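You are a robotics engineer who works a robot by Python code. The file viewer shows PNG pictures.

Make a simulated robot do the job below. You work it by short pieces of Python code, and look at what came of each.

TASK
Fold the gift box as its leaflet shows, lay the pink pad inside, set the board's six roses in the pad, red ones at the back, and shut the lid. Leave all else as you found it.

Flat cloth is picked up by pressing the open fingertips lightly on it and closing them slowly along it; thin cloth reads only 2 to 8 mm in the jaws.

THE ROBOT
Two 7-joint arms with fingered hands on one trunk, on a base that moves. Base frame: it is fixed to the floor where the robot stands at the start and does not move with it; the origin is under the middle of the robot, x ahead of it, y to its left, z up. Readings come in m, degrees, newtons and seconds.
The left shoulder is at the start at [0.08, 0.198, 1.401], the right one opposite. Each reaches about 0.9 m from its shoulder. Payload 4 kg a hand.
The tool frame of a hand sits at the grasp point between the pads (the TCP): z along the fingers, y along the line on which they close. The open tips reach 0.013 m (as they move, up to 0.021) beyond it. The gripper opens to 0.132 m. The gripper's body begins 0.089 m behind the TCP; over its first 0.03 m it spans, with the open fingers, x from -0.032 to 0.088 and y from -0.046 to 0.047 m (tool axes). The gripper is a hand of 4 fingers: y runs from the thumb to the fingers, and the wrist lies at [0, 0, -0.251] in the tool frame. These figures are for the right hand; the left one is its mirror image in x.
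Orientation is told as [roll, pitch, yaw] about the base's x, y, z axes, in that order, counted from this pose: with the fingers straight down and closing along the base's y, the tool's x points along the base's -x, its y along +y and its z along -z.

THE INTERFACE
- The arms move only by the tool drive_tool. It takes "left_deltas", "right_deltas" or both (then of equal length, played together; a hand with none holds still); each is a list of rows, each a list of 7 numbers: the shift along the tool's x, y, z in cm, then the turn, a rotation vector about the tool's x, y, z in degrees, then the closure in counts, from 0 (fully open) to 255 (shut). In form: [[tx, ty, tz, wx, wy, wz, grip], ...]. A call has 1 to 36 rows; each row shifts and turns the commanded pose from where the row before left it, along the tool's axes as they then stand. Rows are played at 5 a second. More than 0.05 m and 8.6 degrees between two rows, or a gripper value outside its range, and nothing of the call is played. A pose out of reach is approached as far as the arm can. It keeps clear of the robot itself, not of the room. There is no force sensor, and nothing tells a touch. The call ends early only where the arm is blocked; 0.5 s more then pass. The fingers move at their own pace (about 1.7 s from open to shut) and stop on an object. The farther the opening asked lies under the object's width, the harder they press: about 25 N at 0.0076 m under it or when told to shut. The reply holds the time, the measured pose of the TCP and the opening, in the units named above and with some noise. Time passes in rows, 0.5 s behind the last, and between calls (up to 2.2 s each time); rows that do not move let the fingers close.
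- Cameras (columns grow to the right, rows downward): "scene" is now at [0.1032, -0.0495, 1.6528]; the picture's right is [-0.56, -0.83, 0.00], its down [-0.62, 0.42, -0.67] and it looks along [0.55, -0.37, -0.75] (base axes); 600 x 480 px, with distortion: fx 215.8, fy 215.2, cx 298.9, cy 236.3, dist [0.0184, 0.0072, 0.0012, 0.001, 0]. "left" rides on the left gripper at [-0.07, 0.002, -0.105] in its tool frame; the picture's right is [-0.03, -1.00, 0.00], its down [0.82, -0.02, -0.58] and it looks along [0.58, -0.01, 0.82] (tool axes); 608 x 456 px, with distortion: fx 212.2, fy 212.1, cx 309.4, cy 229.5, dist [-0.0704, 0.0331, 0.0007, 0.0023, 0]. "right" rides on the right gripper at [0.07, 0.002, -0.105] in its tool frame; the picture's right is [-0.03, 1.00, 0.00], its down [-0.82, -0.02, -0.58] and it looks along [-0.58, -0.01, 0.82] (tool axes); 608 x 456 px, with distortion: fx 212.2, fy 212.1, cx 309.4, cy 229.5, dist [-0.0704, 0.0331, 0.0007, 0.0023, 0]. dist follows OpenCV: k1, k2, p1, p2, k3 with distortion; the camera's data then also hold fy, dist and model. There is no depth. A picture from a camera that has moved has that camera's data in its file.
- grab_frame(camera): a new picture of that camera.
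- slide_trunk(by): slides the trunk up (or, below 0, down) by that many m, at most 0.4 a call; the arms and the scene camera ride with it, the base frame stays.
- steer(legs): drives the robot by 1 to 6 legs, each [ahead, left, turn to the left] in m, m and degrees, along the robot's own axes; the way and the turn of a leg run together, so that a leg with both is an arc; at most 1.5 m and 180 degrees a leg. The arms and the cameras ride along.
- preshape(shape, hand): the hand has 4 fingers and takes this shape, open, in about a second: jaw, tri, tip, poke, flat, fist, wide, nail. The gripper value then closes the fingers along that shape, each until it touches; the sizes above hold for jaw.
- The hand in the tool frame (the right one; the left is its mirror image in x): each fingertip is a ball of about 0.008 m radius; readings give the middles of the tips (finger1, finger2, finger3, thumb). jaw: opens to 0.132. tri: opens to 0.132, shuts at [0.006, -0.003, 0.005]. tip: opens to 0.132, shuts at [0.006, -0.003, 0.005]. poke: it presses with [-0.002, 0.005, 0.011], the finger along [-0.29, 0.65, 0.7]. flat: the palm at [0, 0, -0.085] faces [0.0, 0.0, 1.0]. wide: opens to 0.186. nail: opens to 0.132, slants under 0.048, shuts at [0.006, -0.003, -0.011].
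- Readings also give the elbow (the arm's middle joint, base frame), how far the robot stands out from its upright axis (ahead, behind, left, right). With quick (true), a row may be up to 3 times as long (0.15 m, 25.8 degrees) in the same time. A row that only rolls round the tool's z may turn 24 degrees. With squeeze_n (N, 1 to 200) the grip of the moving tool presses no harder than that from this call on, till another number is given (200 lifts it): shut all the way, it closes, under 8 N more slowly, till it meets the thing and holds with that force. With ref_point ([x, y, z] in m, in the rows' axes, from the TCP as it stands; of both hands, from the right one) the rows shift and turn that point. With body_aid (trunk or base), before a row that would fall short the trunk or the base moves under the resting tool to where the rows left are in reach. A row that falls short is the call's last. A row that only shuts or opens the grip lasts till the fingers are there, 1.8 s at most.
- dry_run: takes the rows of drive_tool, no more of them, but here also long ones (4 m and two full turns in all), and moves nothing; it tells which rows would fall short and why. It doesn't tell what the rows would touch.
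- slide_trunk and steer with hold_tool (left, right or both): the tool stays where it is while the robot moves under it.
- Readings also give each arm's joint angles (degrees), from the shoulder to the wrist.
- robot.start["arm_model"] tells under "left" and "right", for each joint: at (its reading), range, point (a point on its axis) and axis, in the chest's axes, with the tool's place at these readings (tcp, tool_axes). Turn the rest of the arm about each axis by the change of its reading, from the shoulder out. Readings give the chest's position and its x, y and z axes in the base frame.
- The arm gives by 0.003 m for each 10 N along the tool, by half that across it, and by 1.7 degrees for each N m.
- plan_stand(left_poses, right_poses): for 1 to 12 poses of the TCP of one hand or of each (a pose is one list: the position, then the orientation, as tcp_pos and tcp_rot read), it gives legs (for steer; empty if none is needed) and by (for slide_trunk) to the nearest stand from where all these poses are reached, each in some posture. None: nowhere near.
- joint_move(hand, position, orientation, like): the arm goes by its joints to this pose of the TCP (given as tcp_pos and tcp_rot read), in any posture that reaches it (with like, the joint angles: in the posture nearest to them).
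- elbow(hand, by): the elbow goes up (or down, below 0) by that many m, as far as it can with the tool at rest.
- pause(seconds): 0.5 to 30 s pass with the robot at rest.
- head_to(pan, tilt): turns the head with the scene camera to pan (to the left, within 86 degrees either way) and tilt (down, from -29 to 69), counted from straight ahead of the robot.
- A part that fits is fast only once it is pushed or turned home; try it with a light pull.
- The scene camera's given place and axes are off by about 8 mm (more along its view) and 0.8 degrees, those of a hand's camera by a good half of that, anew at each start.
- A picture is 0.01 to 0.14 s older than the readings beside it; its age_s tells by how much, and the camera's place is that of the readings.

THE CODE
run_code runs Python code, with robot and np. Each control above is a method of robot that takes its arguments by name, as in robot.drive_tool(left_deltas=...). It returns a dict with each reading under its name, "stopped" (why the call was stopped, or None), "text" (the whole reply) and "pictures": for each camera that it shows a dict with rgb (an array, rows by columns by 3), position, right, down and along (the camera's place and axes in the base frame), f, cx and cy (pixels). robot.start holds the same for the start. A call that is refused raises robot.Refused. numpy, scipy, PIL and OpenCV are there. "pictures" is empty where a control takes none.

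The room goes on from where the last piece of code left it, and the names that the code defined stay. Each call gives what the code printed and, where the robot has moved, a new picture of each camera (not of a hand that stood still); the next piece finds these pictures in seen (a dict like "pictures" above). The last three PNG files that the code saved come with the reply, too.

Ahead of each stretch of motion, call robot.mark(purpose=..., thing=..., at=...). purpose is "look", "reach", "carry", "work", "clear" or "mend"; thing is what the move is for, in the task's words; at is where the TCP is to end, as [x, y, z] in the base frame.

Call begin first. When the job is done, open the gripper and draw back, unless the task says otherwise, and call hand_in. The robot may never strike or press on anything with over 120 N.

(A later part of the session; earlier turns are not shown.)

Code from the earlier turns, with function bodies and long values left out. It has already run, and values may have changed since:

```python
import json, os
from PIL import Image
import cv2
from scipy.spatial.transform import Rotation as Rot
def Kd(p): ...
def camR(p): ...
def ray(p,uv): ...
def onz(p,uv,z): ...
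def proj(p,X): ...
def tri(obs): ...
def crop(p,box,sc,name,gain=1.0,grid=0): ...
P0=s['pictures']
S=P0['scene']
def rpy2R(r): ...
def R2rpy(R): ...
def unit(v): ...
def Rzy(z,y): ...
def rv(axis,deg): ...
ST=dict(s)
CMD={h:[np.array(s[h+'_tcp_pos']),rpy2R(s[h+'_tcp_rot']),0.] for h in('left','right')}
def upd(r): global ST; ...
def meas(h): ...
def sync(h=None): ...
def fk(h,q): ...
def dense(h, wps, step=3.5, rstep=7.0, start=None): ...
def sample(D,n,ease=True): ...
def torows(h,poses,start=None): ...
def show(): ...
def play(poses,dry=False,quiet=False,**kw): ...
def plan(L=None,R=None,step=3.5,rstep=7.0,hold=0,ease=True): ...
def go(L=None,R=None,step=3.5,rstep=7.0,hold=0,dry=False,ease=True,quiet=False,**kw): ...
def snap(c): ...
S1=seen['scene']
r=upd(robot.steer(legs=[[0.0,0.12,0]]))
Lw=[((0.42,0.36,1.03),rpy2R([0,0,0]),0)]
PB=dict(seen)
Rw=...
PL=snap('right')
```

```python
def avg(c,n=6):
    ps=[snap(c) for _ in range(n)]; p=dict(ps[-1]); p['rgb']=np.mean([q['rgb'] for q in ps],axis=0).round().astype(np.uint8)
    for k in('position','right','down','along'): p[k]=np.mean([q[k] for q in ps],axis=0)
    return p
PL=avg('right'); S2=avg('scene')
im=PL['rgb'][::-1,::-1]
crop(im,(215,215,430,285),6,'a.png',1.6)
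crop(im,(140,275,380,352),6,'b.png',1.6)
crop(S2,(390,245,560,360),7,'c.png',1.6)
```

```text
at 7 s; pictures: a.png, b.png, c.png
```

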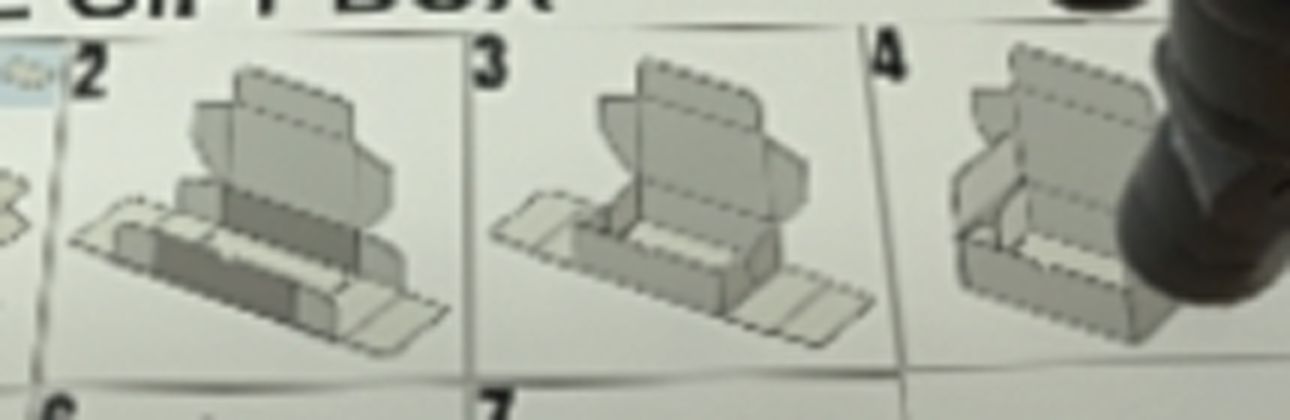

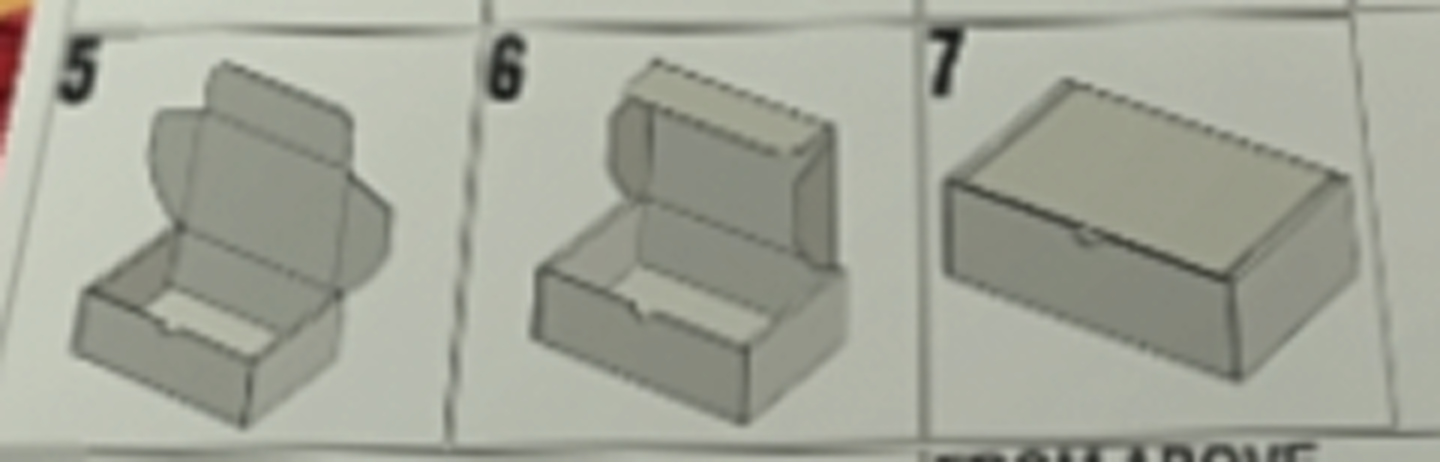

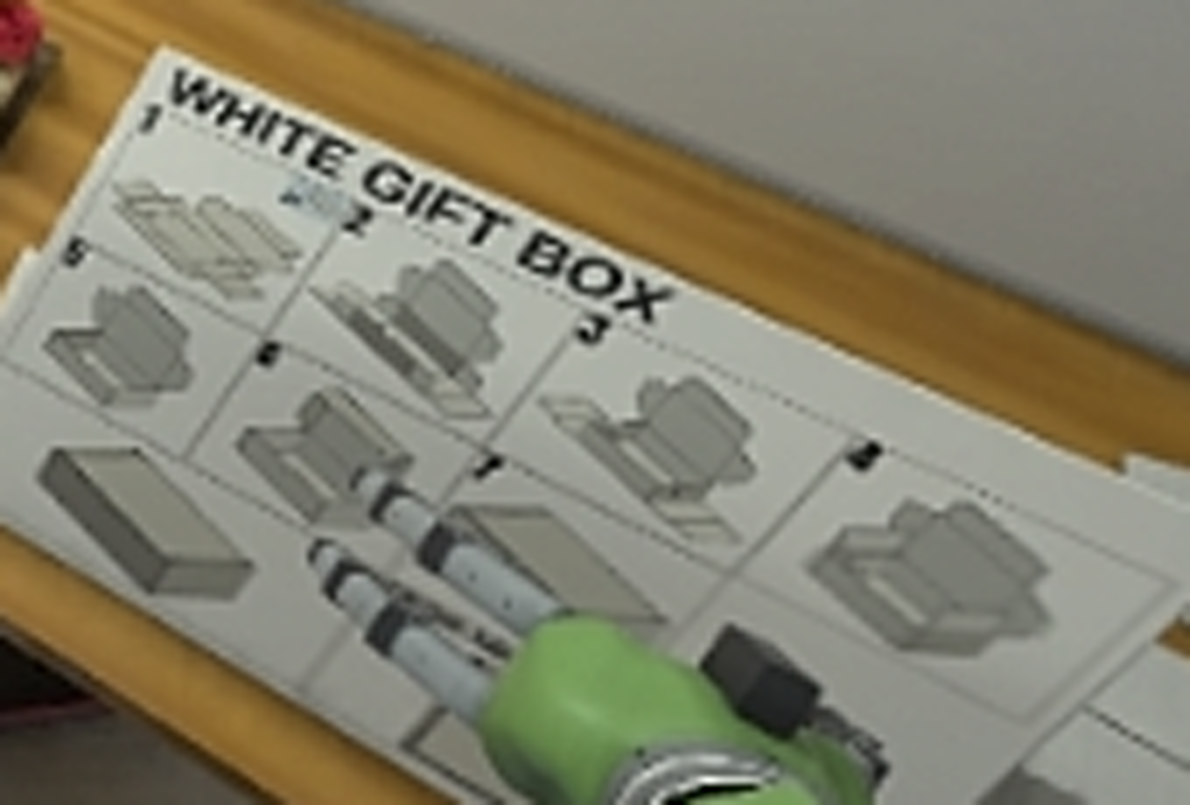

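```python
robot.mark(purpose='reach',thing='gift box blank',at=[0.54,-0.36,0.93])
Rw=[((0.52,-0.22,1.0),rpy2R([0,-32,-15]),0),((0.54,-0.36,0.93),rpy2R([0,-25,-40]),0)]
go(None,Rw,dry=True)
```

```text
every row is in reach
right fingertips at the last pose, as now bent (base frame): [[0.576, -0.296, 0.92], [0.6, -0.317, 0.935], [0.505, -0.431, 0.935], [0.48, -0.41, 0.92]]
at 7 s; pictures: scene
```

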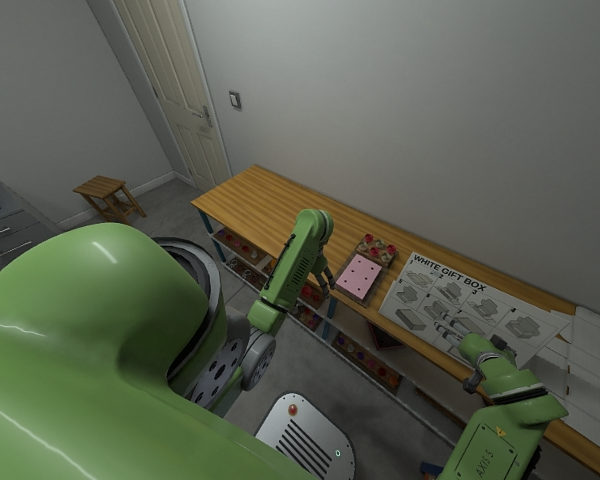

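```python
go(None,Rw)
r=upd(robot.head_to(pan=-35,tilt=48))
B1=avg('right'); S3=avg('scene')
crop(B1['rgb'][::-1,::-1],(100,130,520,400),3,'a.png',1.5)
crop(S3,(270,150,420,290),8,'b.png',1.5,10)
```

```text
left [0.4216 0.3557 1.0297] [ 0.1  0.1 -0.1] open 0.132 err mm [ 1.6 -4.3 -0.3] deg 0.2 q [6.8, -39.1, 89.9, 62.2, 119.2, 148.6, -157.5]
right [ 0.5391 -0.363   0.9316] [  0.  -25.1 -39.8] open 0.1318 err mm [-0.9 -3.   1.6] deg 0.2 q [29.9, 14.3, 5.6, 88.9, 144.5, 101.3, 68.0]
t 9.8 base [-0.0015, 0.1174, -0.3] chest [0.0024, 0.1181, 1.4039]
at 12 s; pictures: scene, right, a.png, b.png
```

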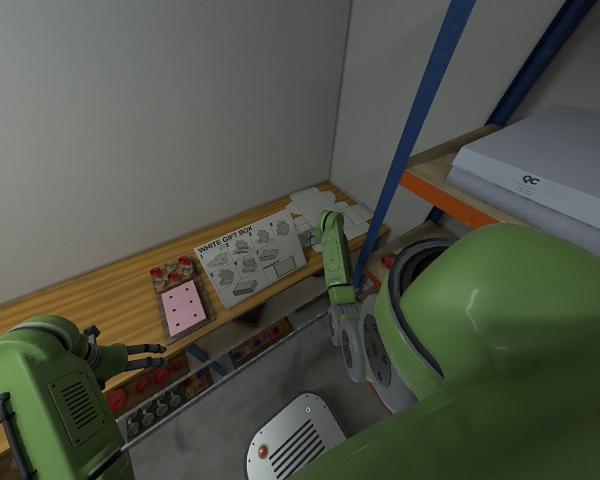

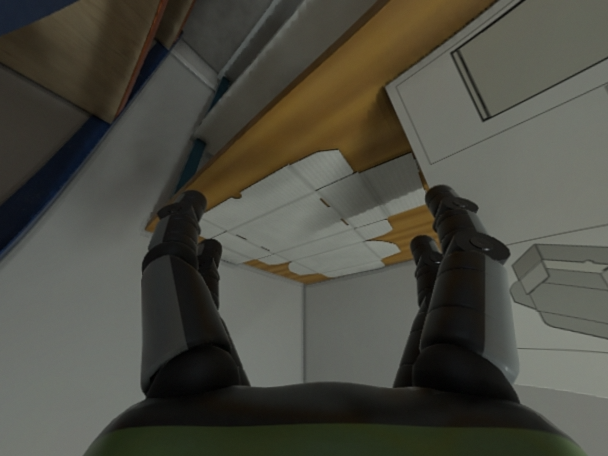

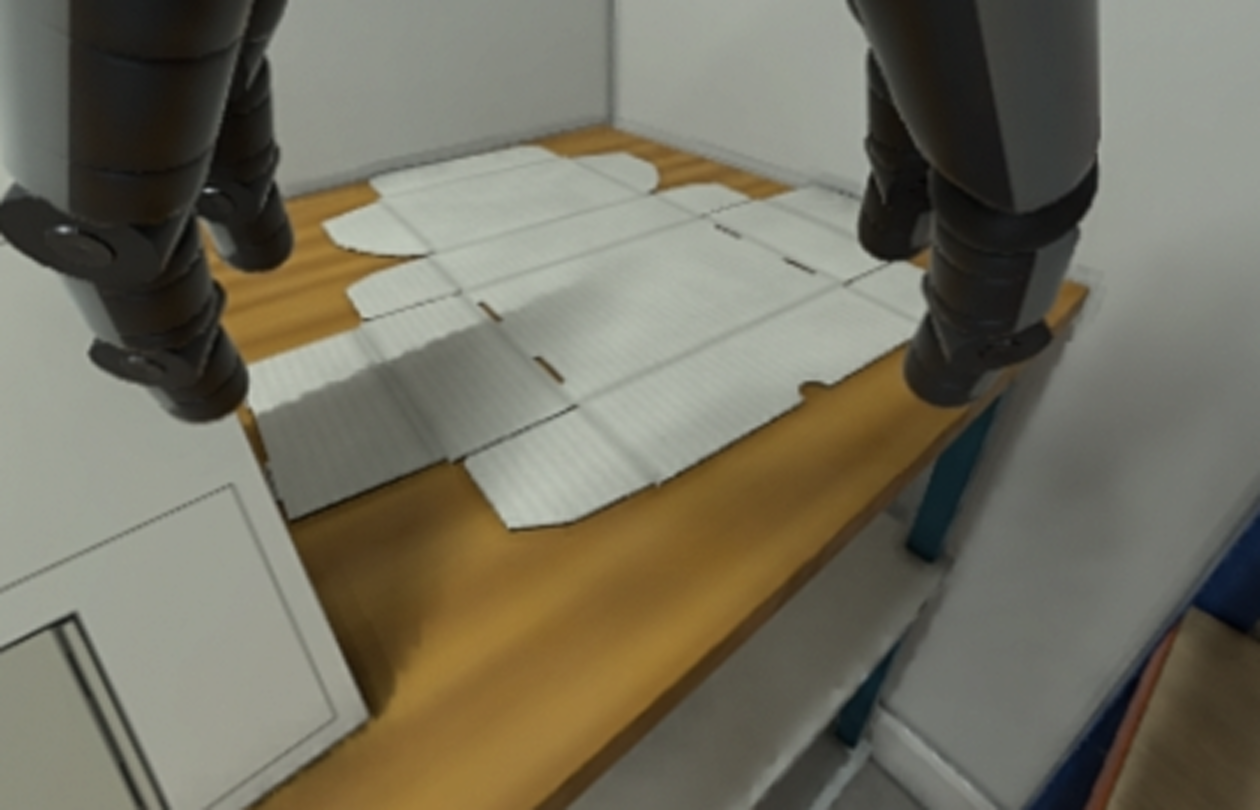

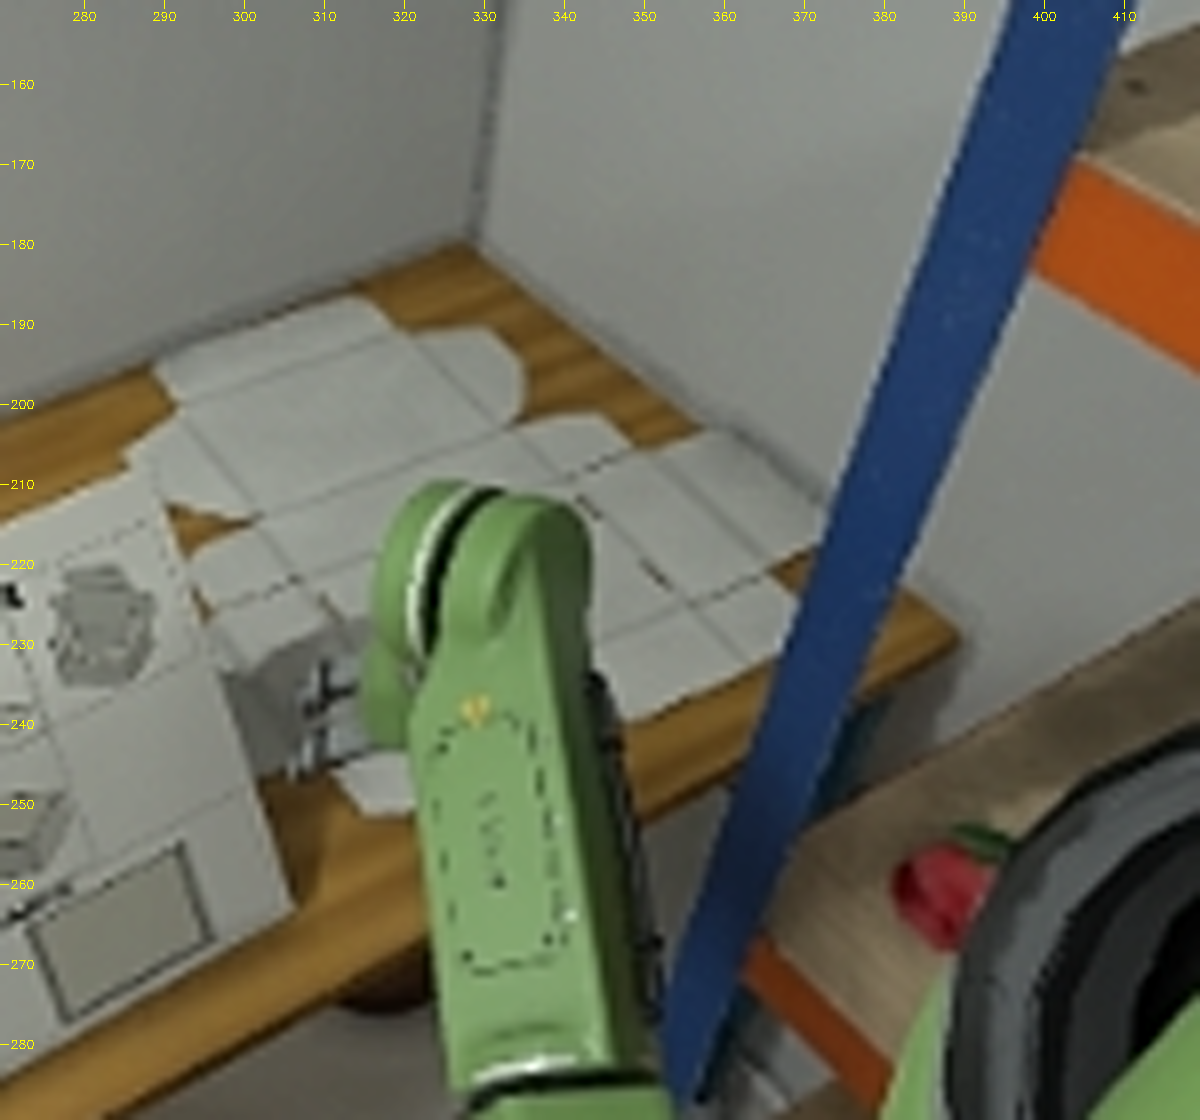

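```python
def cropg(p,box,sc,name,gain=1.0,grid=10,marks=None):
    rgb=p['rgb'] if isinstance(p,dict) else p
    x0,y0,x1,y1=box
    a=np.clip(rgb[y0:y1,x0:x1].astype(float)*gain,0,255).astype(np.uint8)
    a=cv2.resize(a,None,fx=sc,fy=sc,interpolation=cv2.INTER_CUBIC)
    xs=range((x0//grid+1)*grid,x1,grid); ys=range((y0//grid+1)*grid,y1,grid)
    for x in xs:
        X=int((x-x0+.5)*sc); cv2.putText(a,str(x),(X-12,12),0,0.4,(255,255,0),1)
        for y in ys:
            Y=int((y-y0+.5)*sc); cv2.circle(a,(X,Y),1,(0,255,255),-1)
    for y in ys:
        Y=int((y-y0+.5)*sc); cv2.putText(a,str(y),(2,Y+4),0,0.4,(255,255,0),1)
    if marks is not None:
        for u,v in marks: cv2.drawMarker(a,(int((u-x0+.5)*sc),int((v-y0+.5)*sc)),(255,0,0),cv2.MARKER_CROSS,9,1)
    Image.fromarray(a).save(name)
cropg(B1,(280,80,440,240),8,'a.png',1.6)
cropg(PL,(0,0,170,190),7,'b.png',1.6)
cropg(PB['right'],(210,280,380,380),8,'c.png',1.6)
```

```text
at 12 s; pictures: a.png, b.png, c.png
```

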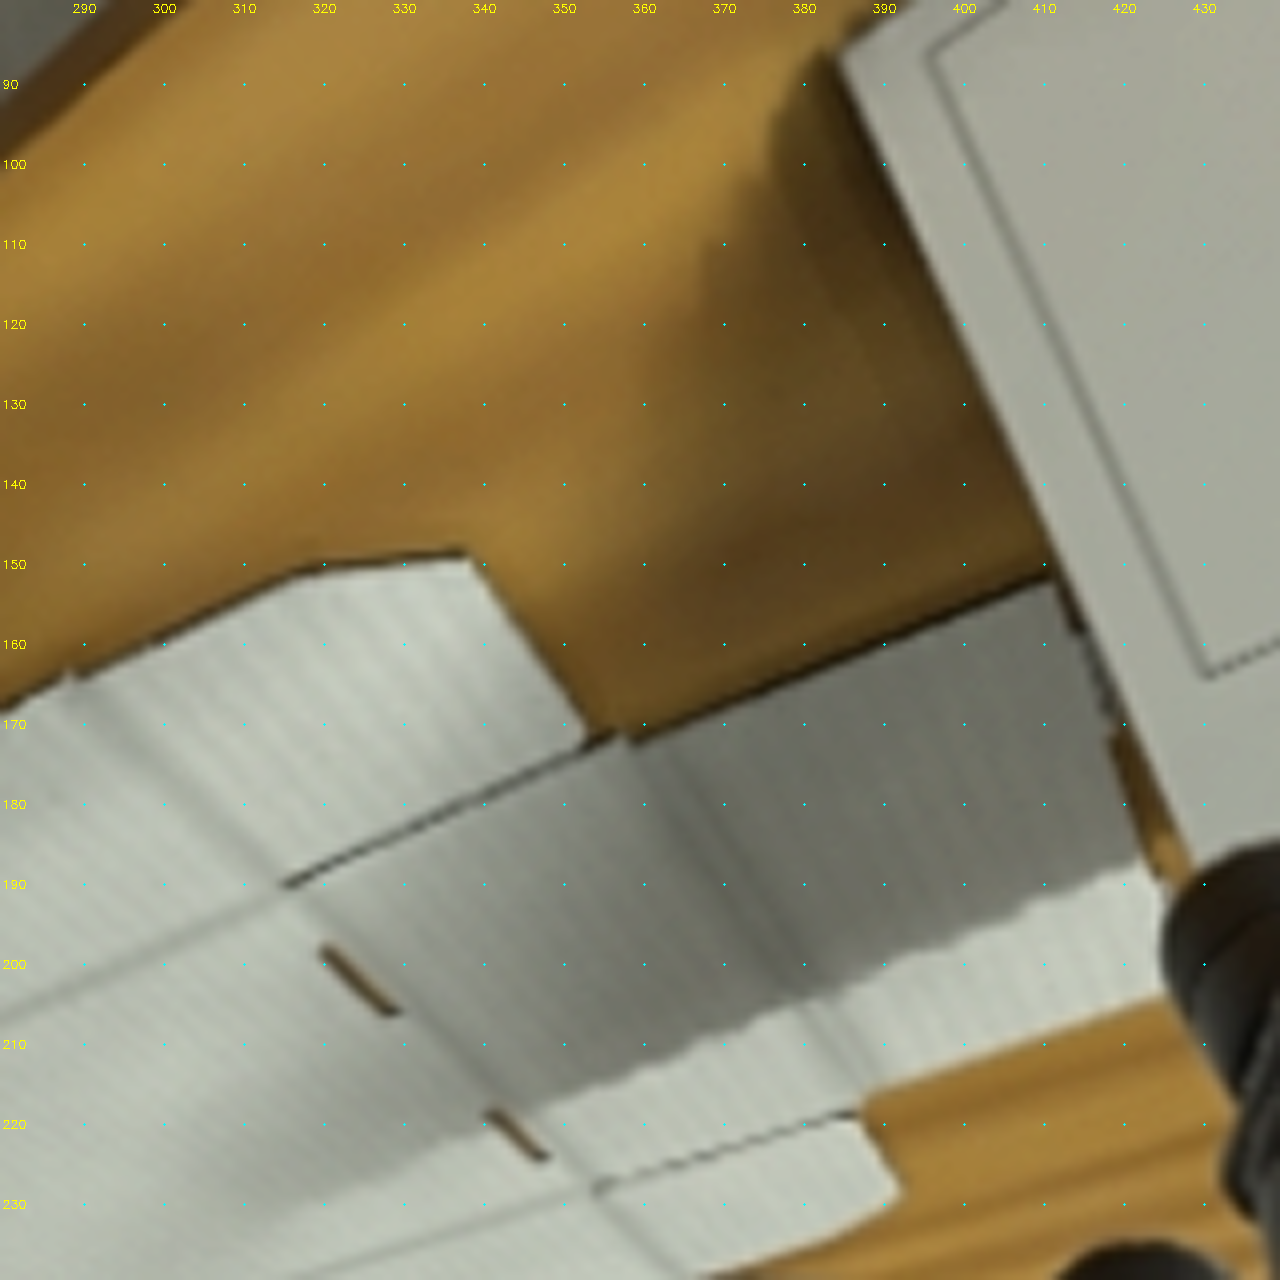

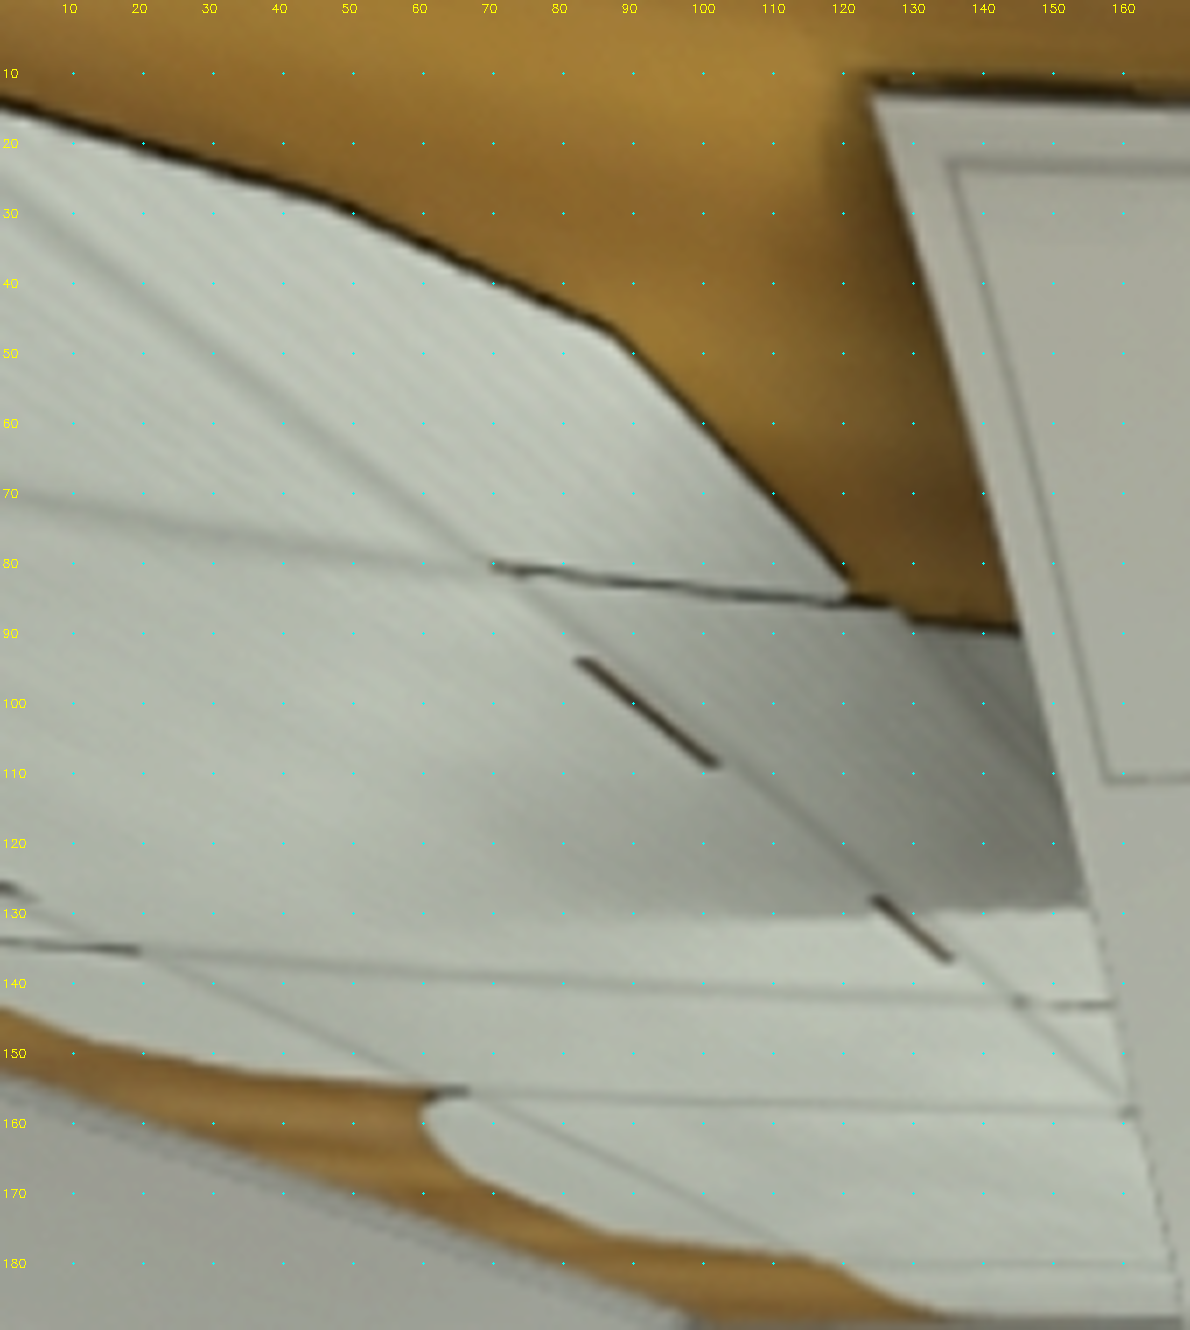

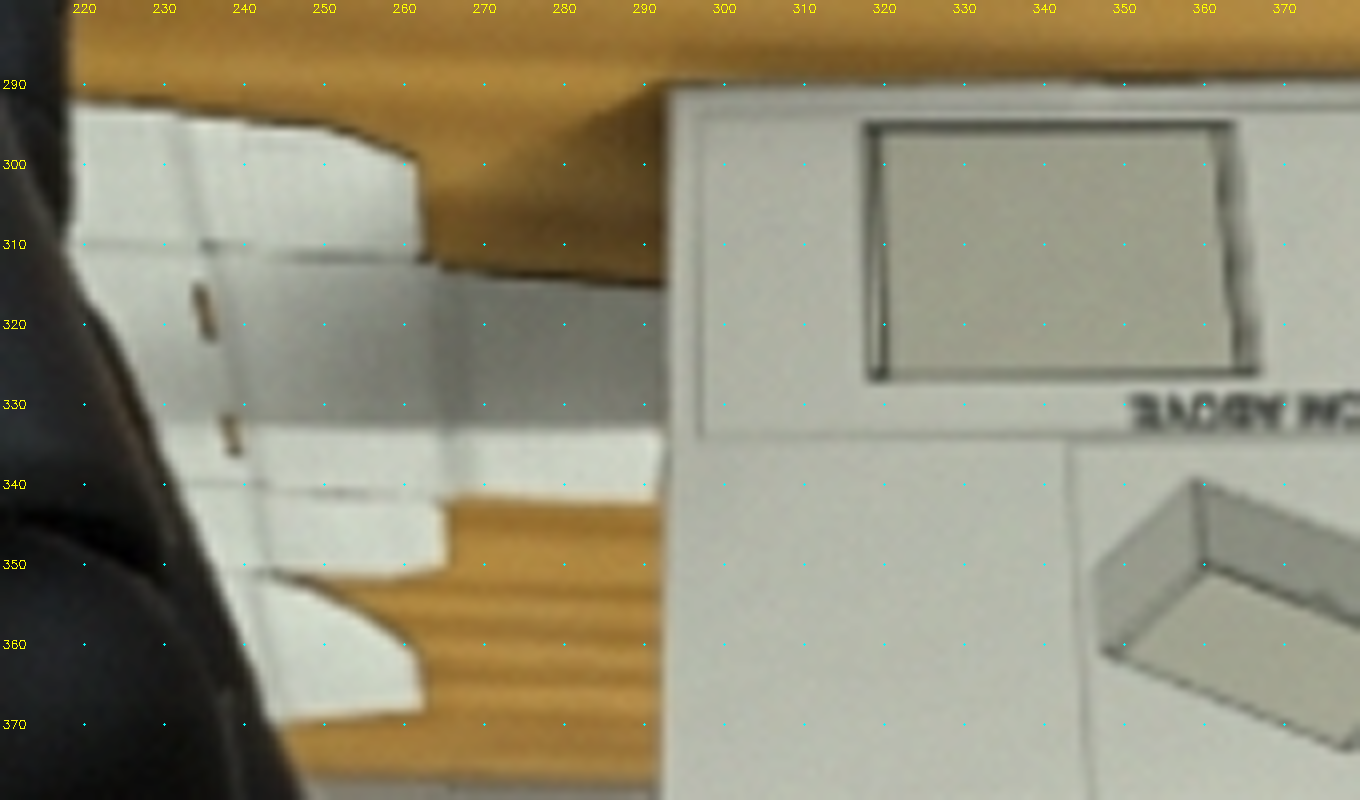

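```python
from scipy.optimize import least_squares
CAL={c:np.zeros(6) for c in('scene','left','right')}
def cam_of(p): return 'scene' if p['f']>214 else p.get('cam','right')
def fix(p,c=None,cal=None):
    c=c or cam_of(p); v=(cal or CAL)[c]; Rc=camR(p); q=dict(p); q['position']=np.array(p['position'])+Rc@v[3:]; Rn=Rc@Rot.from_rotvec(v[:3]).as_matrix()
    q['right'],q['down'],q['along']=Rn.T; return q
R0r=P0['right']; PBr=PB['right']
FE={'leafBR':[(B1,(384.5,87)),(PL,(124,13)),(PBr,(293,290.5)),(R0r,(345,290)),(S,(288,273.5)),(S3,(306.5,263.5))],
'fr1':[(B1,(395.5,86.5)),(PL,(135.3,22.8)),(PBr,(296.8,293.7))],
'fr2':[(B1,(430.5,164)),(PL,(158,111)),(PBr,(297,334))],
'slot1':[(B1,(324.3,202)),(PL,(92,101.3)),(PBr,(235,318.5)),(S,(302.9,243.3))],
'slot2':[(B1,(344,221.3)),(PL,(129.8,132.3)),(PBr,(238.4,334)),(S,(296.1,233.3)),(S3,(310.5,225))],
'eartip':[(B1,(338.3,149.3)),(PL,(87,47.5)),(PBr,(261.5,299.5)),(R0r,(310,299)),(S3,(315,251))],
'earroot':[(B1,(315,190)),(PL,(69.5,80.3)),(PBr,(235,310)),(S,(305,248.7))],
'backslit':[(B1,(353.5,228.3)),(PL,(144.5,142.7)),(S,(292.5,229)),(S3,(307,221.7))],
'slot3':[(B1,(264.7,250)),(PL,(1,126.7)),(S,(331,220)),(S3,(343,212.8))],
'h1':[(S,(165.3,329.7)),(R0r,(576.5,307.5)),(PL,(585.5,48.5))],
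}
def BA(FE,flat=(),sig=0.6):
    names=list(FE); X0=np.array([tri([(fix(p),uv) for p,uv in FE[n]])[0] for n in names]); cs=['scene','left','right']
    def f(x):
        cal={c:x[6*i:6*i+6] for i,c in enumerate(cs)}; X=x[18:].reshape(-1,3); res=[]
        for n,Xi in zip(names,X):
            for p,uv in FE[n]: res+=list((proj(fix(p,cal=cal),Xi)[0]-uv)/sig)
        for c in cs:
            k=1 if c=='scene' else .6; res+=list(cal[c][:3]/np.radians(.5*k))+list(cal[c][3:]/(.005*k))
        for grp in flat:
            z=np.array([X[names.index(n),2] for n in grp]); res+=list((z-z.mean())/.0007)
        return np.array(res)
    o=least_squares(f,np.r_[np.concatenate([CAL[c] for c in cs]),X0.ravel()],loss='soft_l1',x_scale=.01)
    cal={c:o.x[6*i:6*i+6] for i,c in enumerate(cs)}; X=dict(zip(names,o.x[18:].reshape(-1,3)))
    cov=np.linalg.inv(o.jac.T@o.jac); sd=np.sqrt(np.diag(cov))[18:].reshape(-1,3)
    for n,sdi in zip(names,sd): print(n,X[n],(sdi*1000).round(1),[tuple(np.round(proj(fix(p,cal=cal),X[n])[0]-uv,1).tolist()) for p,uv in FE[n]])
    for c in cs: print(c,np.degrees(cal[c][:3]).round(2),(cal[c][3:]*1000).round(1))
    return cal,X
cal,X=BA(FE,flat=[['slot1','slot2','eartip','earroot','backslit','slot3']])
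p,Rr=meas('right'); tips=p+np.array(ST['right_fingertips'])@Rr.T
cropg(B1,(140,170,240,290),8,'a.png',2.5,marks=proj(fix(B1,cal=cal),tips))
cropg(B1,(395,170,495,290),8,'b.png',2.5,marks=proj(fix(B1,cal=cal),tips))
```

```text
leafBR [ 0.5869 -0.3002  0.7644] [2.5 1.1 3.7] [(-0.2, -0.4), (-0.2, 0.6), (0.4, 0.0), (-0.6, -0.3), (-0.1, 0.4), (-0.2, 0.1)]
fr1 [ 0.5907 -0.2913  0.77  ] [2.6 1.1 3.7] [(-0.1, -0.0), (-0.1, 0.2), (0.3, -0.2)]
fr2 [ 0.6338 -0.2912  0.8454] [2.7 1.1 3.1] [(0.0, -0.0), (-0.0, 0.1), (-0.1, -0.2)]
slot1 [ 0.7067 -0.4688  0.7611] [3.4 2.4 4.1] [(-0.1, 0.3), (0.2, -0.2), (0.1, -0.2), (0.3, -0.1)]
slot2 [ 0.7887 -0.4781  0.761 ] [4.2 2.6 4.1] [(0.3, 0.4), (0.0, -0.1), (0.0, -0.1), (0.2, -0.2), (0.5, 0.8)]
eartip [ 0.6244 -0.3824  0.7612] [2.7 1.5 4. ] [(-0.1, -0.1), (0.1, -0.0), (0.1, 0.0), (-0.4, 0.0), (-0.1, 0.6)]
earroot [ 0.6699 -0.4598  0.7609] [3.1 2.2 4.1] [(0.3, 0.2), (-0.1, -0.3), (0.2, 0.3), (0.7, -0.2)]
backslit [ 0.8275 -0.4778  0.7609] [4.7 2.8 4.1] [(0.3, 0.2), (-0.2, -0.0), (0.1, -0.0), (0.1, 0.2)]
slot3 [ 0.7774 -0.7085  0.761 ] [4.1 4.8 4.1] [(4.4, 0.2), (-0.3, -0.5), (-1.1, -1.5), (-0.8, -1.0)]
h1 [0.616  0.2248 0.8016] [5.5 5.8 4.9] [(-0.2, 0.0), (0.1, 0.2), (-0.2, -0.2)]
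scene [-0.3  -0.63 -0.43] [-1.1  2.2 -3.6]
left [ 0. -0. -0.] [-0.  0. -0.]
right [ 0.19  0.35 -0.28] [-0.4 -2.7 -5.1]
at 12 s; pictures: a.png, b.png
```

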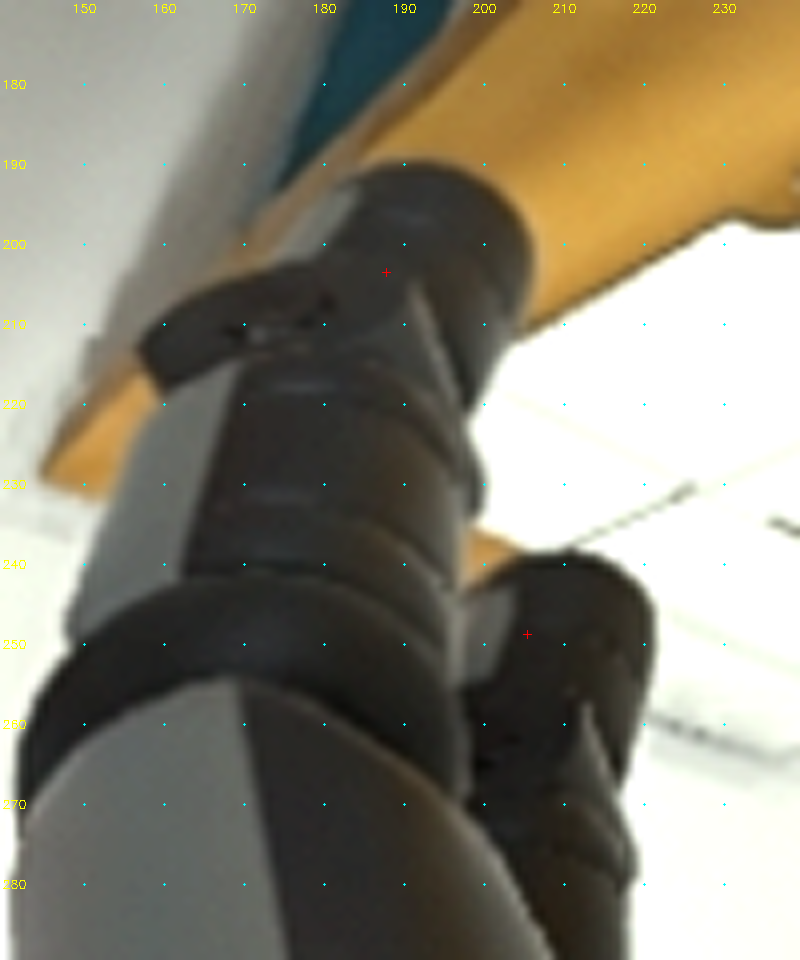

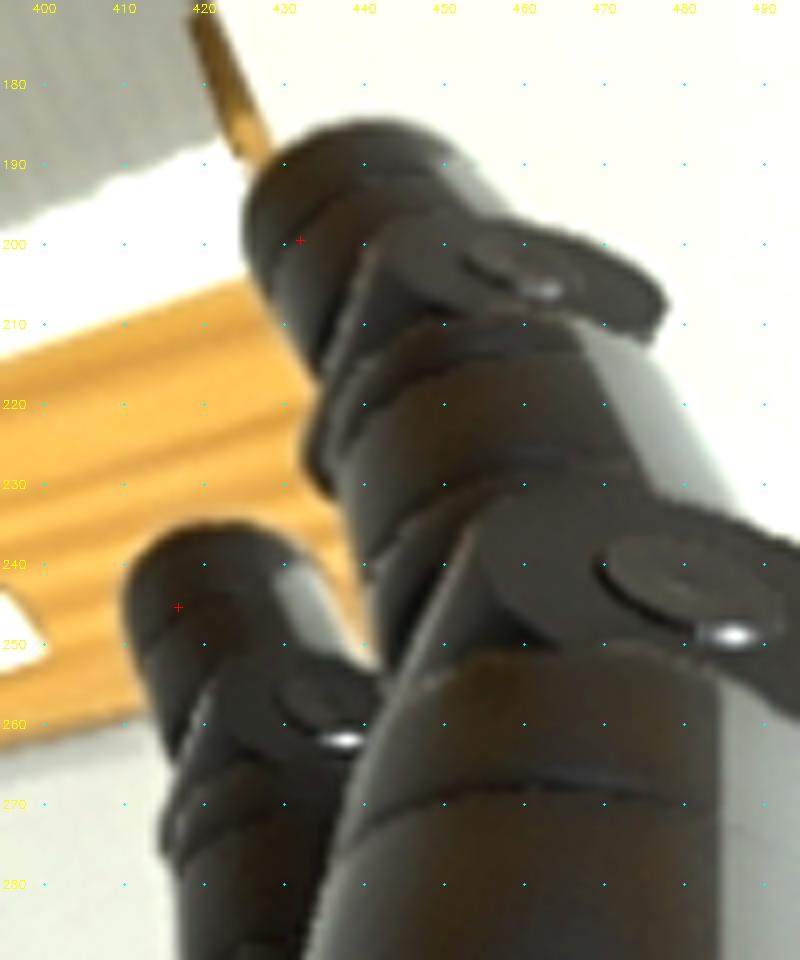

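```python
_snap=snap
def snap(c):
    p=robot.grab_frame(camera=c)['pictures'][c]; p['cam']=c; return p
P0['left']['cam']='left'; PB['left']['cam']='left'
L1=avg('left')
cropg(L1,(130,160,230,270),6,'a.png',2.5)
cropg(L1,(395,160,495,270),6,'b.png',2.5)
Image.fromarray(np.hstack([np.array(Image.open('a.png')),np.array(Image.open('b.png'))])).save('b.png'); os.remove('a.png')
p,Rr=meas('right'); tipsR=p+np.array([[.018,.074,.005],[-.018,.074,.005],[-.018,-.074,.005],[.018,-.074,.005]])@Rr.T
KN=[(B1,x,uv) for x,uv in zip(tipsR,[(439.5,198.5),(421.8,246.3),(209.5,250.5),(191.5,204)])]
FE['slot3']=FE['slot3'][1:]
def BA(FE,flat=(),sig=0.6,verbose=True):
    names=list(FE); X0=np.array([tri([(fix(p),uv) for p,uv in FE[n]])[0] for n in names]); cs=['scene','left','right']
    def f(x):
        cal={c:x[6*i:6*i+6] for i,c in enumerate(cs)}; X=x[18:].reshape(-1,3); res=[]
        for n,Xi in zip(names,X):
            for p,uv in FE[n]: res+=list((proj(fix(p,cal=cal),Xi)[0]-uv)/sig)
        for p,Xi,uv in KN: res+=list((proj(fix(p,cal=cal),Xi)[0]-uv)/1.0)
        for c in cs:
            k=1 if c=='scene' else .6; res+=list(cal[c][:3]/np.radians(.5*k))+list(cal[c][3:]/(.005*k))
        for grp in flat:
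            z=np.array([X[names.index(n),2] for n in grp]); res+=list((z-z.mean())/.0007)
        return np.array(res)
    o=least_squares(f,np.r_[np.concatenate([CAL[c] for c in cs]),X0.ravel()],loss='soft_l1',x_scale=.01)
    cal={c:o.x[6*i:6*i+6] for i,c in enumerate(cs)}; X=dict(zip(names,o.x[18:].reshape(-1,3)))
    cov=np.linalg.inv(o.jac.T@o.jac); sd=np.sqrt(np.diag(cov))[18:].reshape(-1,3)
    for n,sdi in zip(names,sd): print(n,X[n],(sdi*1000).round(1),[tuple(np.round(proj(fix(p,cal=cal),X[n])[0]-uv,1).tolist()) for p,uv in FE[n]] if verbose else '')
    print('known',[tuple(np.round(proj(fix(p,cal=cal),Xi)[0]-uv,1).tolist()) for p,Xi,uv in KN])
    for c in cs: print(c,np.degrees(cal[c][:3]).round(2),(cal[c][3:]*1000).round(1))
    return cal,X
cal,X=BA(FE,flat=[['slot1','slot2','eartip','earroot','backslit','slot3']]); CAL.update(cal)
def top(p,z,xr,yr,res,name=None,gain=1.5,grid=0.05):
    xs=np.arange(xr[1],xr[0],-res); ys=np.arange(yr[1],yr[0],-res); Y,Xg=np.meshgrid(ys,xs)
    W=np.c_[Xg.ravel(),Y.ravel(),np.full(Xg.size,z)]; q=fix(p); Xc=(W-q['position'])@camR(q); n=Xc[:,:2]/np.maximum(Xc[:,2:],1e-3); K,d=Kd(q)
    r2=(n**2).sum(1); f=1+d[0]*r2+d[1]*r2**2; u=n[:,0]*f+2*d[2]*n[:,0]*n[:,1]+d[3]*(r2+2*n[:,0]**2); v=n[:,1]*f+d[2]*(r2+2*n[:,1]**2)+2*d[3]*n[:,0]*n[:,1]
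    a=cv2.remap(p['rgb'],(u*K[0,0]+K[0,2]).reshape(Xg.shape).astype('f4'),(v*K[1,1]+K[1,2]).reshape(Xg.shape).astype('f4'),cv2.INTER_CUBIC)
    a=np.clip(a*float(gain),0,255).astype(np.uint8)
    gx=np.arange(np.ceil(xr[0]/grid)*grid,xr[1],grid); gy=np.arange(np.ceil(yr[0]/grid)*grid,yr[1],grid)
    for x in gx:
        Yp=int(round((xr[1]-x)/res)); cv2.putText(a,'%.2f'%x,(2,Yp+4),0,0.4,(255,255,0),1)
        for y in gy: cv2.circle(a,(int(round((yr[1]-y)/res)),Yp),1,(255,0,0),-1)
    for y in gy: cv2.putText(a,'%.2f'%y,(int((yr[1]-y)/res)-16,12),0,0.4,(255,255,0),1)
    if name: Image.fromarray(a).save(name)
    return a
zc=X['slot1'][2]
top(B1,zc,(0.48,1.16),(-0.92,-0.26),0.0006,'c.png'); top(S,zc,(0.48,1.16),(-0.92,-0.26),0.0006,'d.png');
```

```text
leafBR [ 0.5877 -0.3027  0.7619] [1.3 0.8 1.6] [(0.0, 0.1), (-0.1, 0.1), (0.9, 0.2), (-0.2, -0.4), (0.1, 0.5), (-0.2, 0.1)]
fr1 [ 0.5914 -0.2937  0.7678] [1.4 0.8 1.7] [(0.1, 0.4), (-0.1, -0.2), (0.8, -0.1)]
fr2 [ 0.6351 -0.2942  0.8431] [1.7 0.8 1.4] [(-0.1, 0.1), (0.0, -0.1), (0.4, 0.1)]
slot1 [ 0.7091 -0.4736  0.7567] [2.2 1.8 2. ] [(0.1, 0.3), (0.1, -0.3), (0.2, -0.1), (0.4, -0.1)]
slot2 [ 0.7916 -0.483   0.7566] [2.8 2.  2. ] [(0.3, 0.3), (-0.1, -0.1), (0.1, 0.1), (0.3, -0.2), (0.5, 0.8)]
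eartip [ 0.6263 -0.3864  0.757 ] [1.6 1.2 1.9] [(-0.0, 0.3), (0.2, -0.3), (0.2, 0.0), (-0.6, -0.2), (-0.1, 0.6)]
earroot [ 0.6721 -0.4646  0.7566] [2.  1.8 2. ] [(0.5, 0.4), (-0.1, -0.4), (0.3, 0.4), (0.8, -0.3)]
backslit [ 0.8307 -0.4827  0.7566] [3.2 2.3 2. ] [(0.3, 0.1), (-0.2, 0.1), (0.2, -0.0), (-0.0, 0.3)]
slot3 [ 0.779  -0.7127  0.7567] [3.  4.3 2. ] [(-0.1, -0.3), (-1.2, -1.3), (-1.1, -0.8)]
h1 [0.6189 0.2255 0.7995] [4.3 5.2 4.3] [(-0.4, 0.0), (1.3, -0.1), (-0.5, -0.4)]
known [(-1.4, 0.3), (-0.3, -0.7), (-0.6, -0.5), (0.2, 0.5)]
scene [-0.3  -0.55 -0.3 ] [-0.7  1.7 -5.5]
left [-0. -0. -0.] [-0.  0. -0.]
right [ 0.36  0.36 -0.06] [-3.4 -2.3 -3.8]
at 12 s; pictures: b.png, c.png, d.png
```

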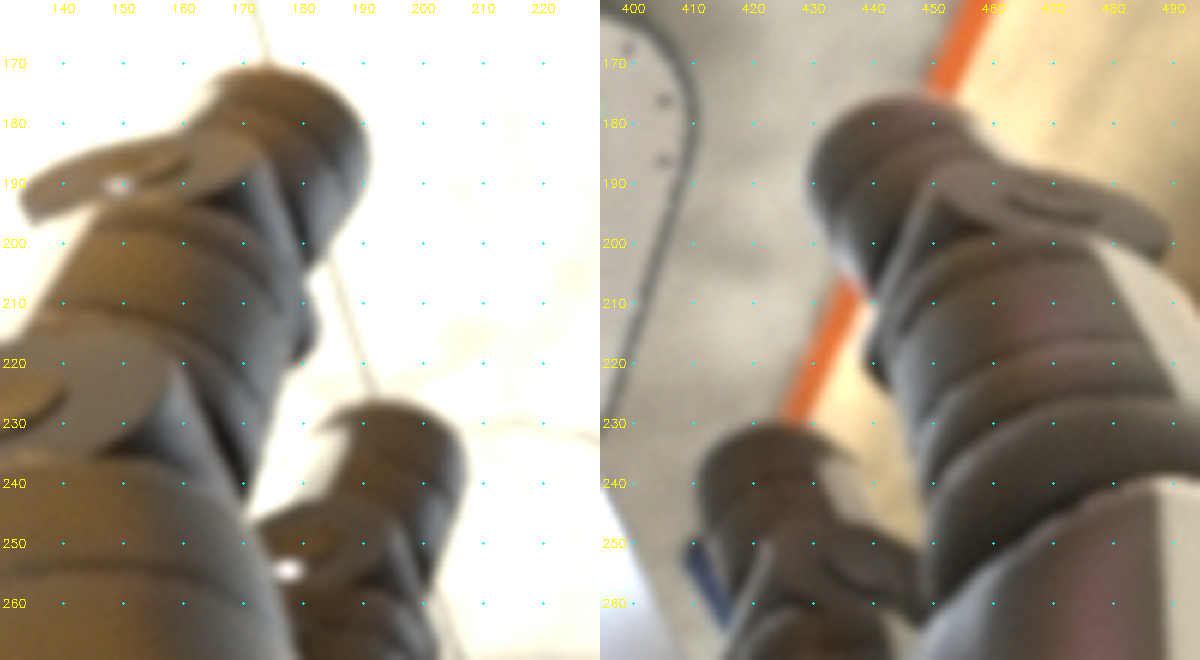

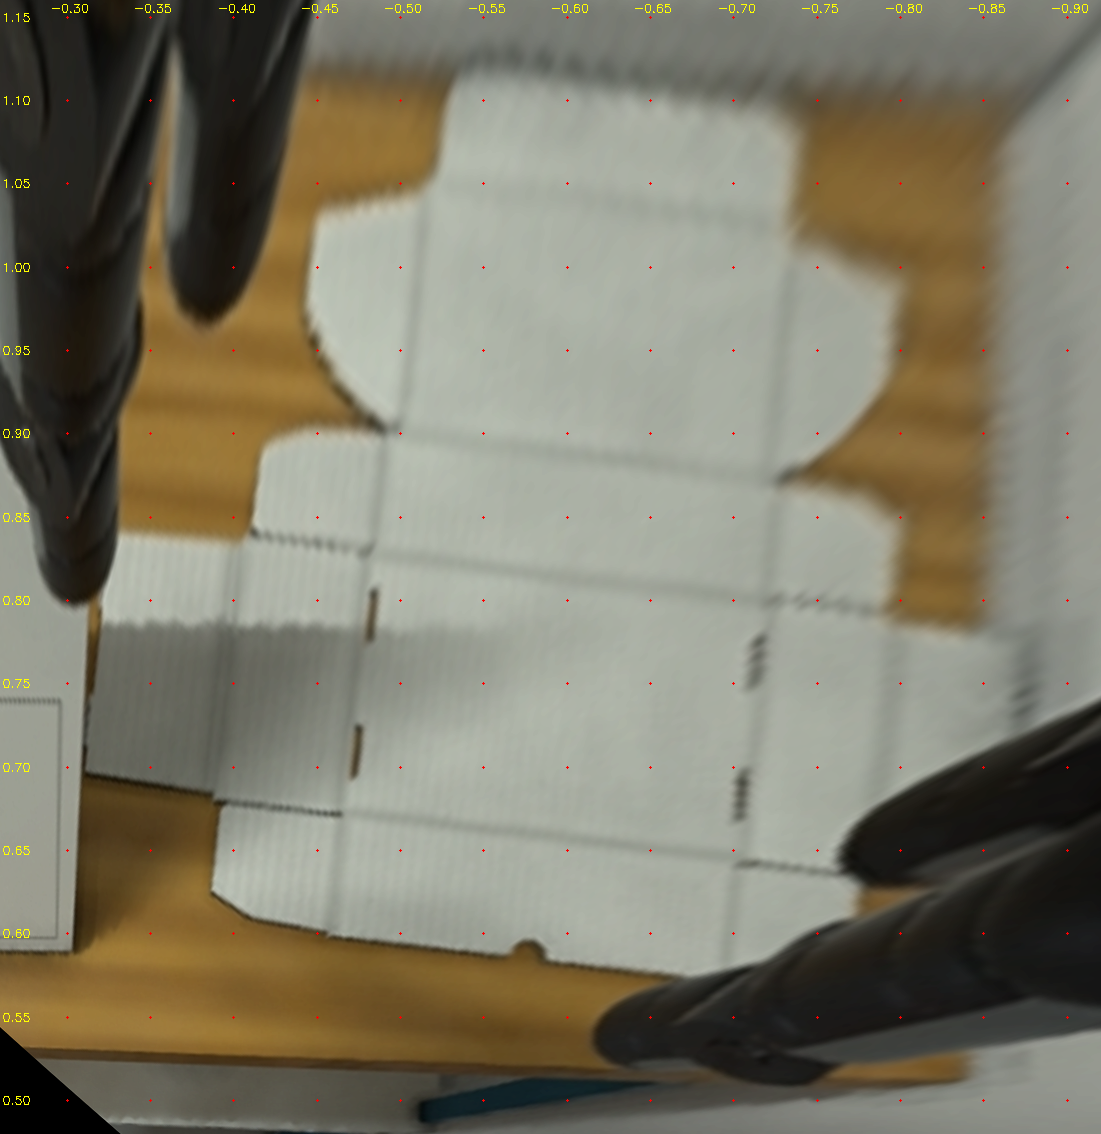

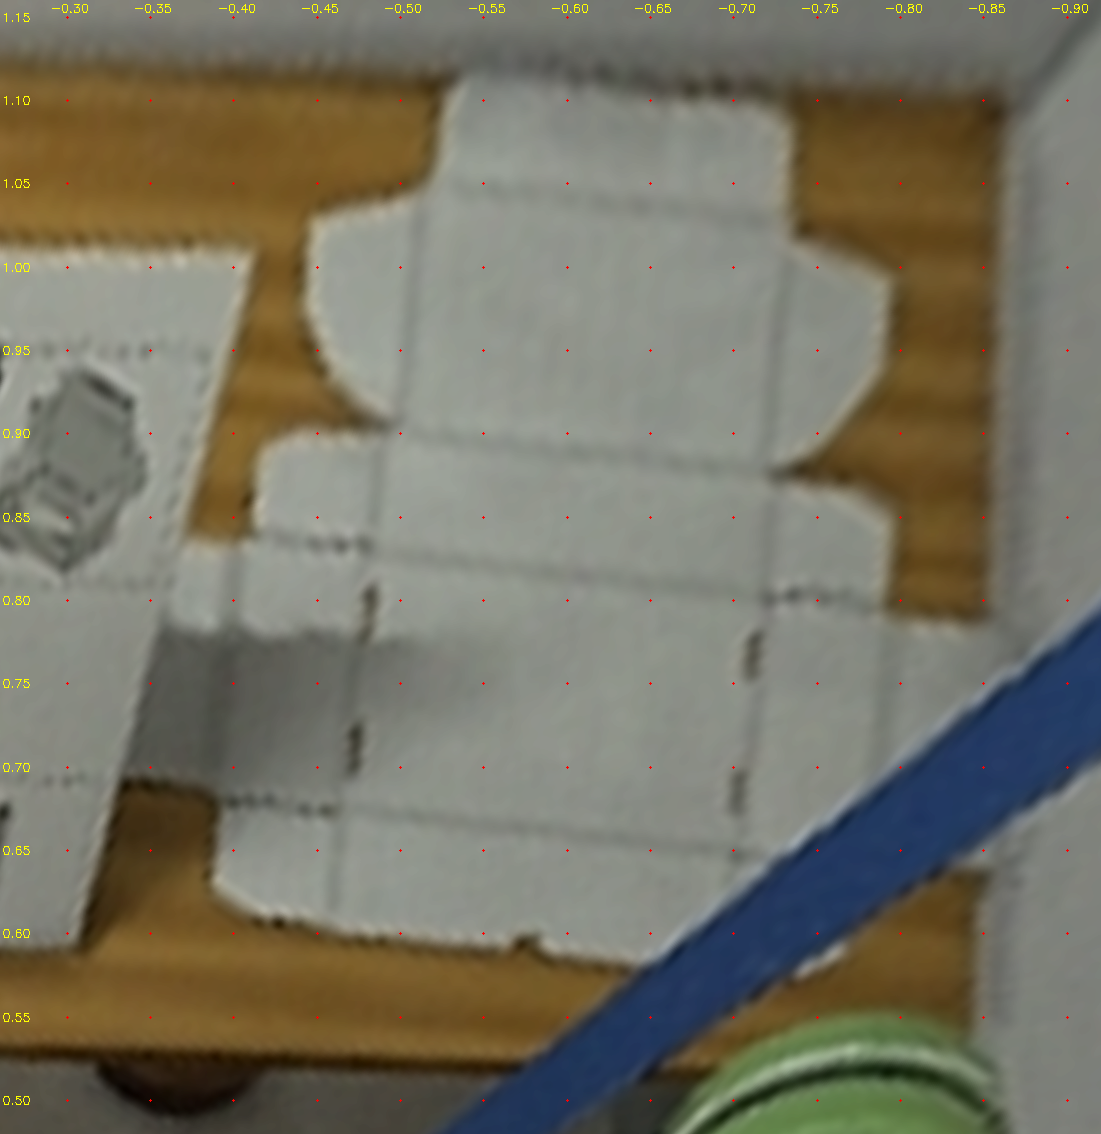

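```python
p,Rl=meas('left'); tipsL=p+np.array([[-.018,.074,.005],[.018,.074,.005],[.018,-.074,.005],[-.018,-.074,.005]])@Rl.T
KN+=[(L1,x,uv) for x,uv in zip(tipsL,[(176,185),(195,238),(423,242),(444,189.5)])]
cal,X=BA(FE,flat=[['slot1','slot2','eartip','earroot','backslit','slot3']],verbose=False); CAL.update(cal)
robot.mark(purpose='reach',thing='gift box blank',at=[0.73,-0.48,0.765])
r=upd(robot.steer(legs=[[0.16,0.05,0]],hold_tool='right')); print(r['stopped']); sync(); show()
Rd=rpy2R([0,-25,-40])
Rw=[((0.61,-0.44,0.94),Rd,0),((0.735,-0.485,0.945),Rd,0)]
go(None,Rw,dry=True)
```

```text
leafBR [ 0.5877 -0.3027  0.7619] [1.3 0.8 1.6] 
fr1 [ 0.5914 -0.2937  0.7678] [1.4 0.8 1.7] 
fr2 [ 0.6351 -0.2942  0.8431] [1.7 0.8 1.4] 
slot1 [ 0.7091 -0.4736  0.7567] [2.2 1.8 2. ] 
slot2 [ 0.7916 -0.483   0.7566] [2.8 2.  2. ] 
eartip [ 0.6263 -0.3864  0.757 ] [1.6 1.2 1.9] 
earroot [ 0.6721 -0.4646  0.7566] [2.  1.8 2. ] 
backslit [ 0.8307 -0.4827  0.7566] [3.2 2.3 2. ] 
slot3 [ 0.779  -0.7127  0.7567] [3.  4.3 2. ] 
h1 [0.6189 0.2255 0.7995] [4.3 5.2 4.3] 
known [(-1.4, 0.3), (-0.3, -0.7), (-0.6, -0.5), (0.2, 0.5), (0.2, 0.2), (-0.4, -0.7), (-0.0, -0.5), (0.0, 1.2)]
scene [-0.3  -0.55 -0.3 ] [-0.7  1.7 -5.5]
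left [-0.01 -0.06  0.19] [-1.   2.4  5.3]
right [ 0.36  0.36 -0.06] [-3.4 -2.3 -3.8]
None
left [0.5794 0.4067 1.0302] [ 0.1  0.1 -0.1] open 0.132 err mm [0. 0. 0.] deg 0.0 q [6.8, -35.6, 84.1, 67.2, 113.0, 156.0, -163.8]
right [ 0.5356 -0.3632  0.9315] [  0.  -25.1 -39.8] open 0.1318 err mm [0. 0. 0.] deg 0.0 q [50.9, -3.9, 11.9, 105.2, 150.5, 107.4, 45.5]
t 16.7 base [0.1576, 0.1709, 0.1] chest [0.1596, 0.1688, 1.4022]
every row is in reach
right fingertips at the last pose, as now bent (base frame): [[0.771, -0.42, 0.933], [0.796, -0.441, 0.949], [0.701, -0.554, 0.949], [0.676, -0.533, 0.933]]
at 17 s; pictures: scene, right, left
```

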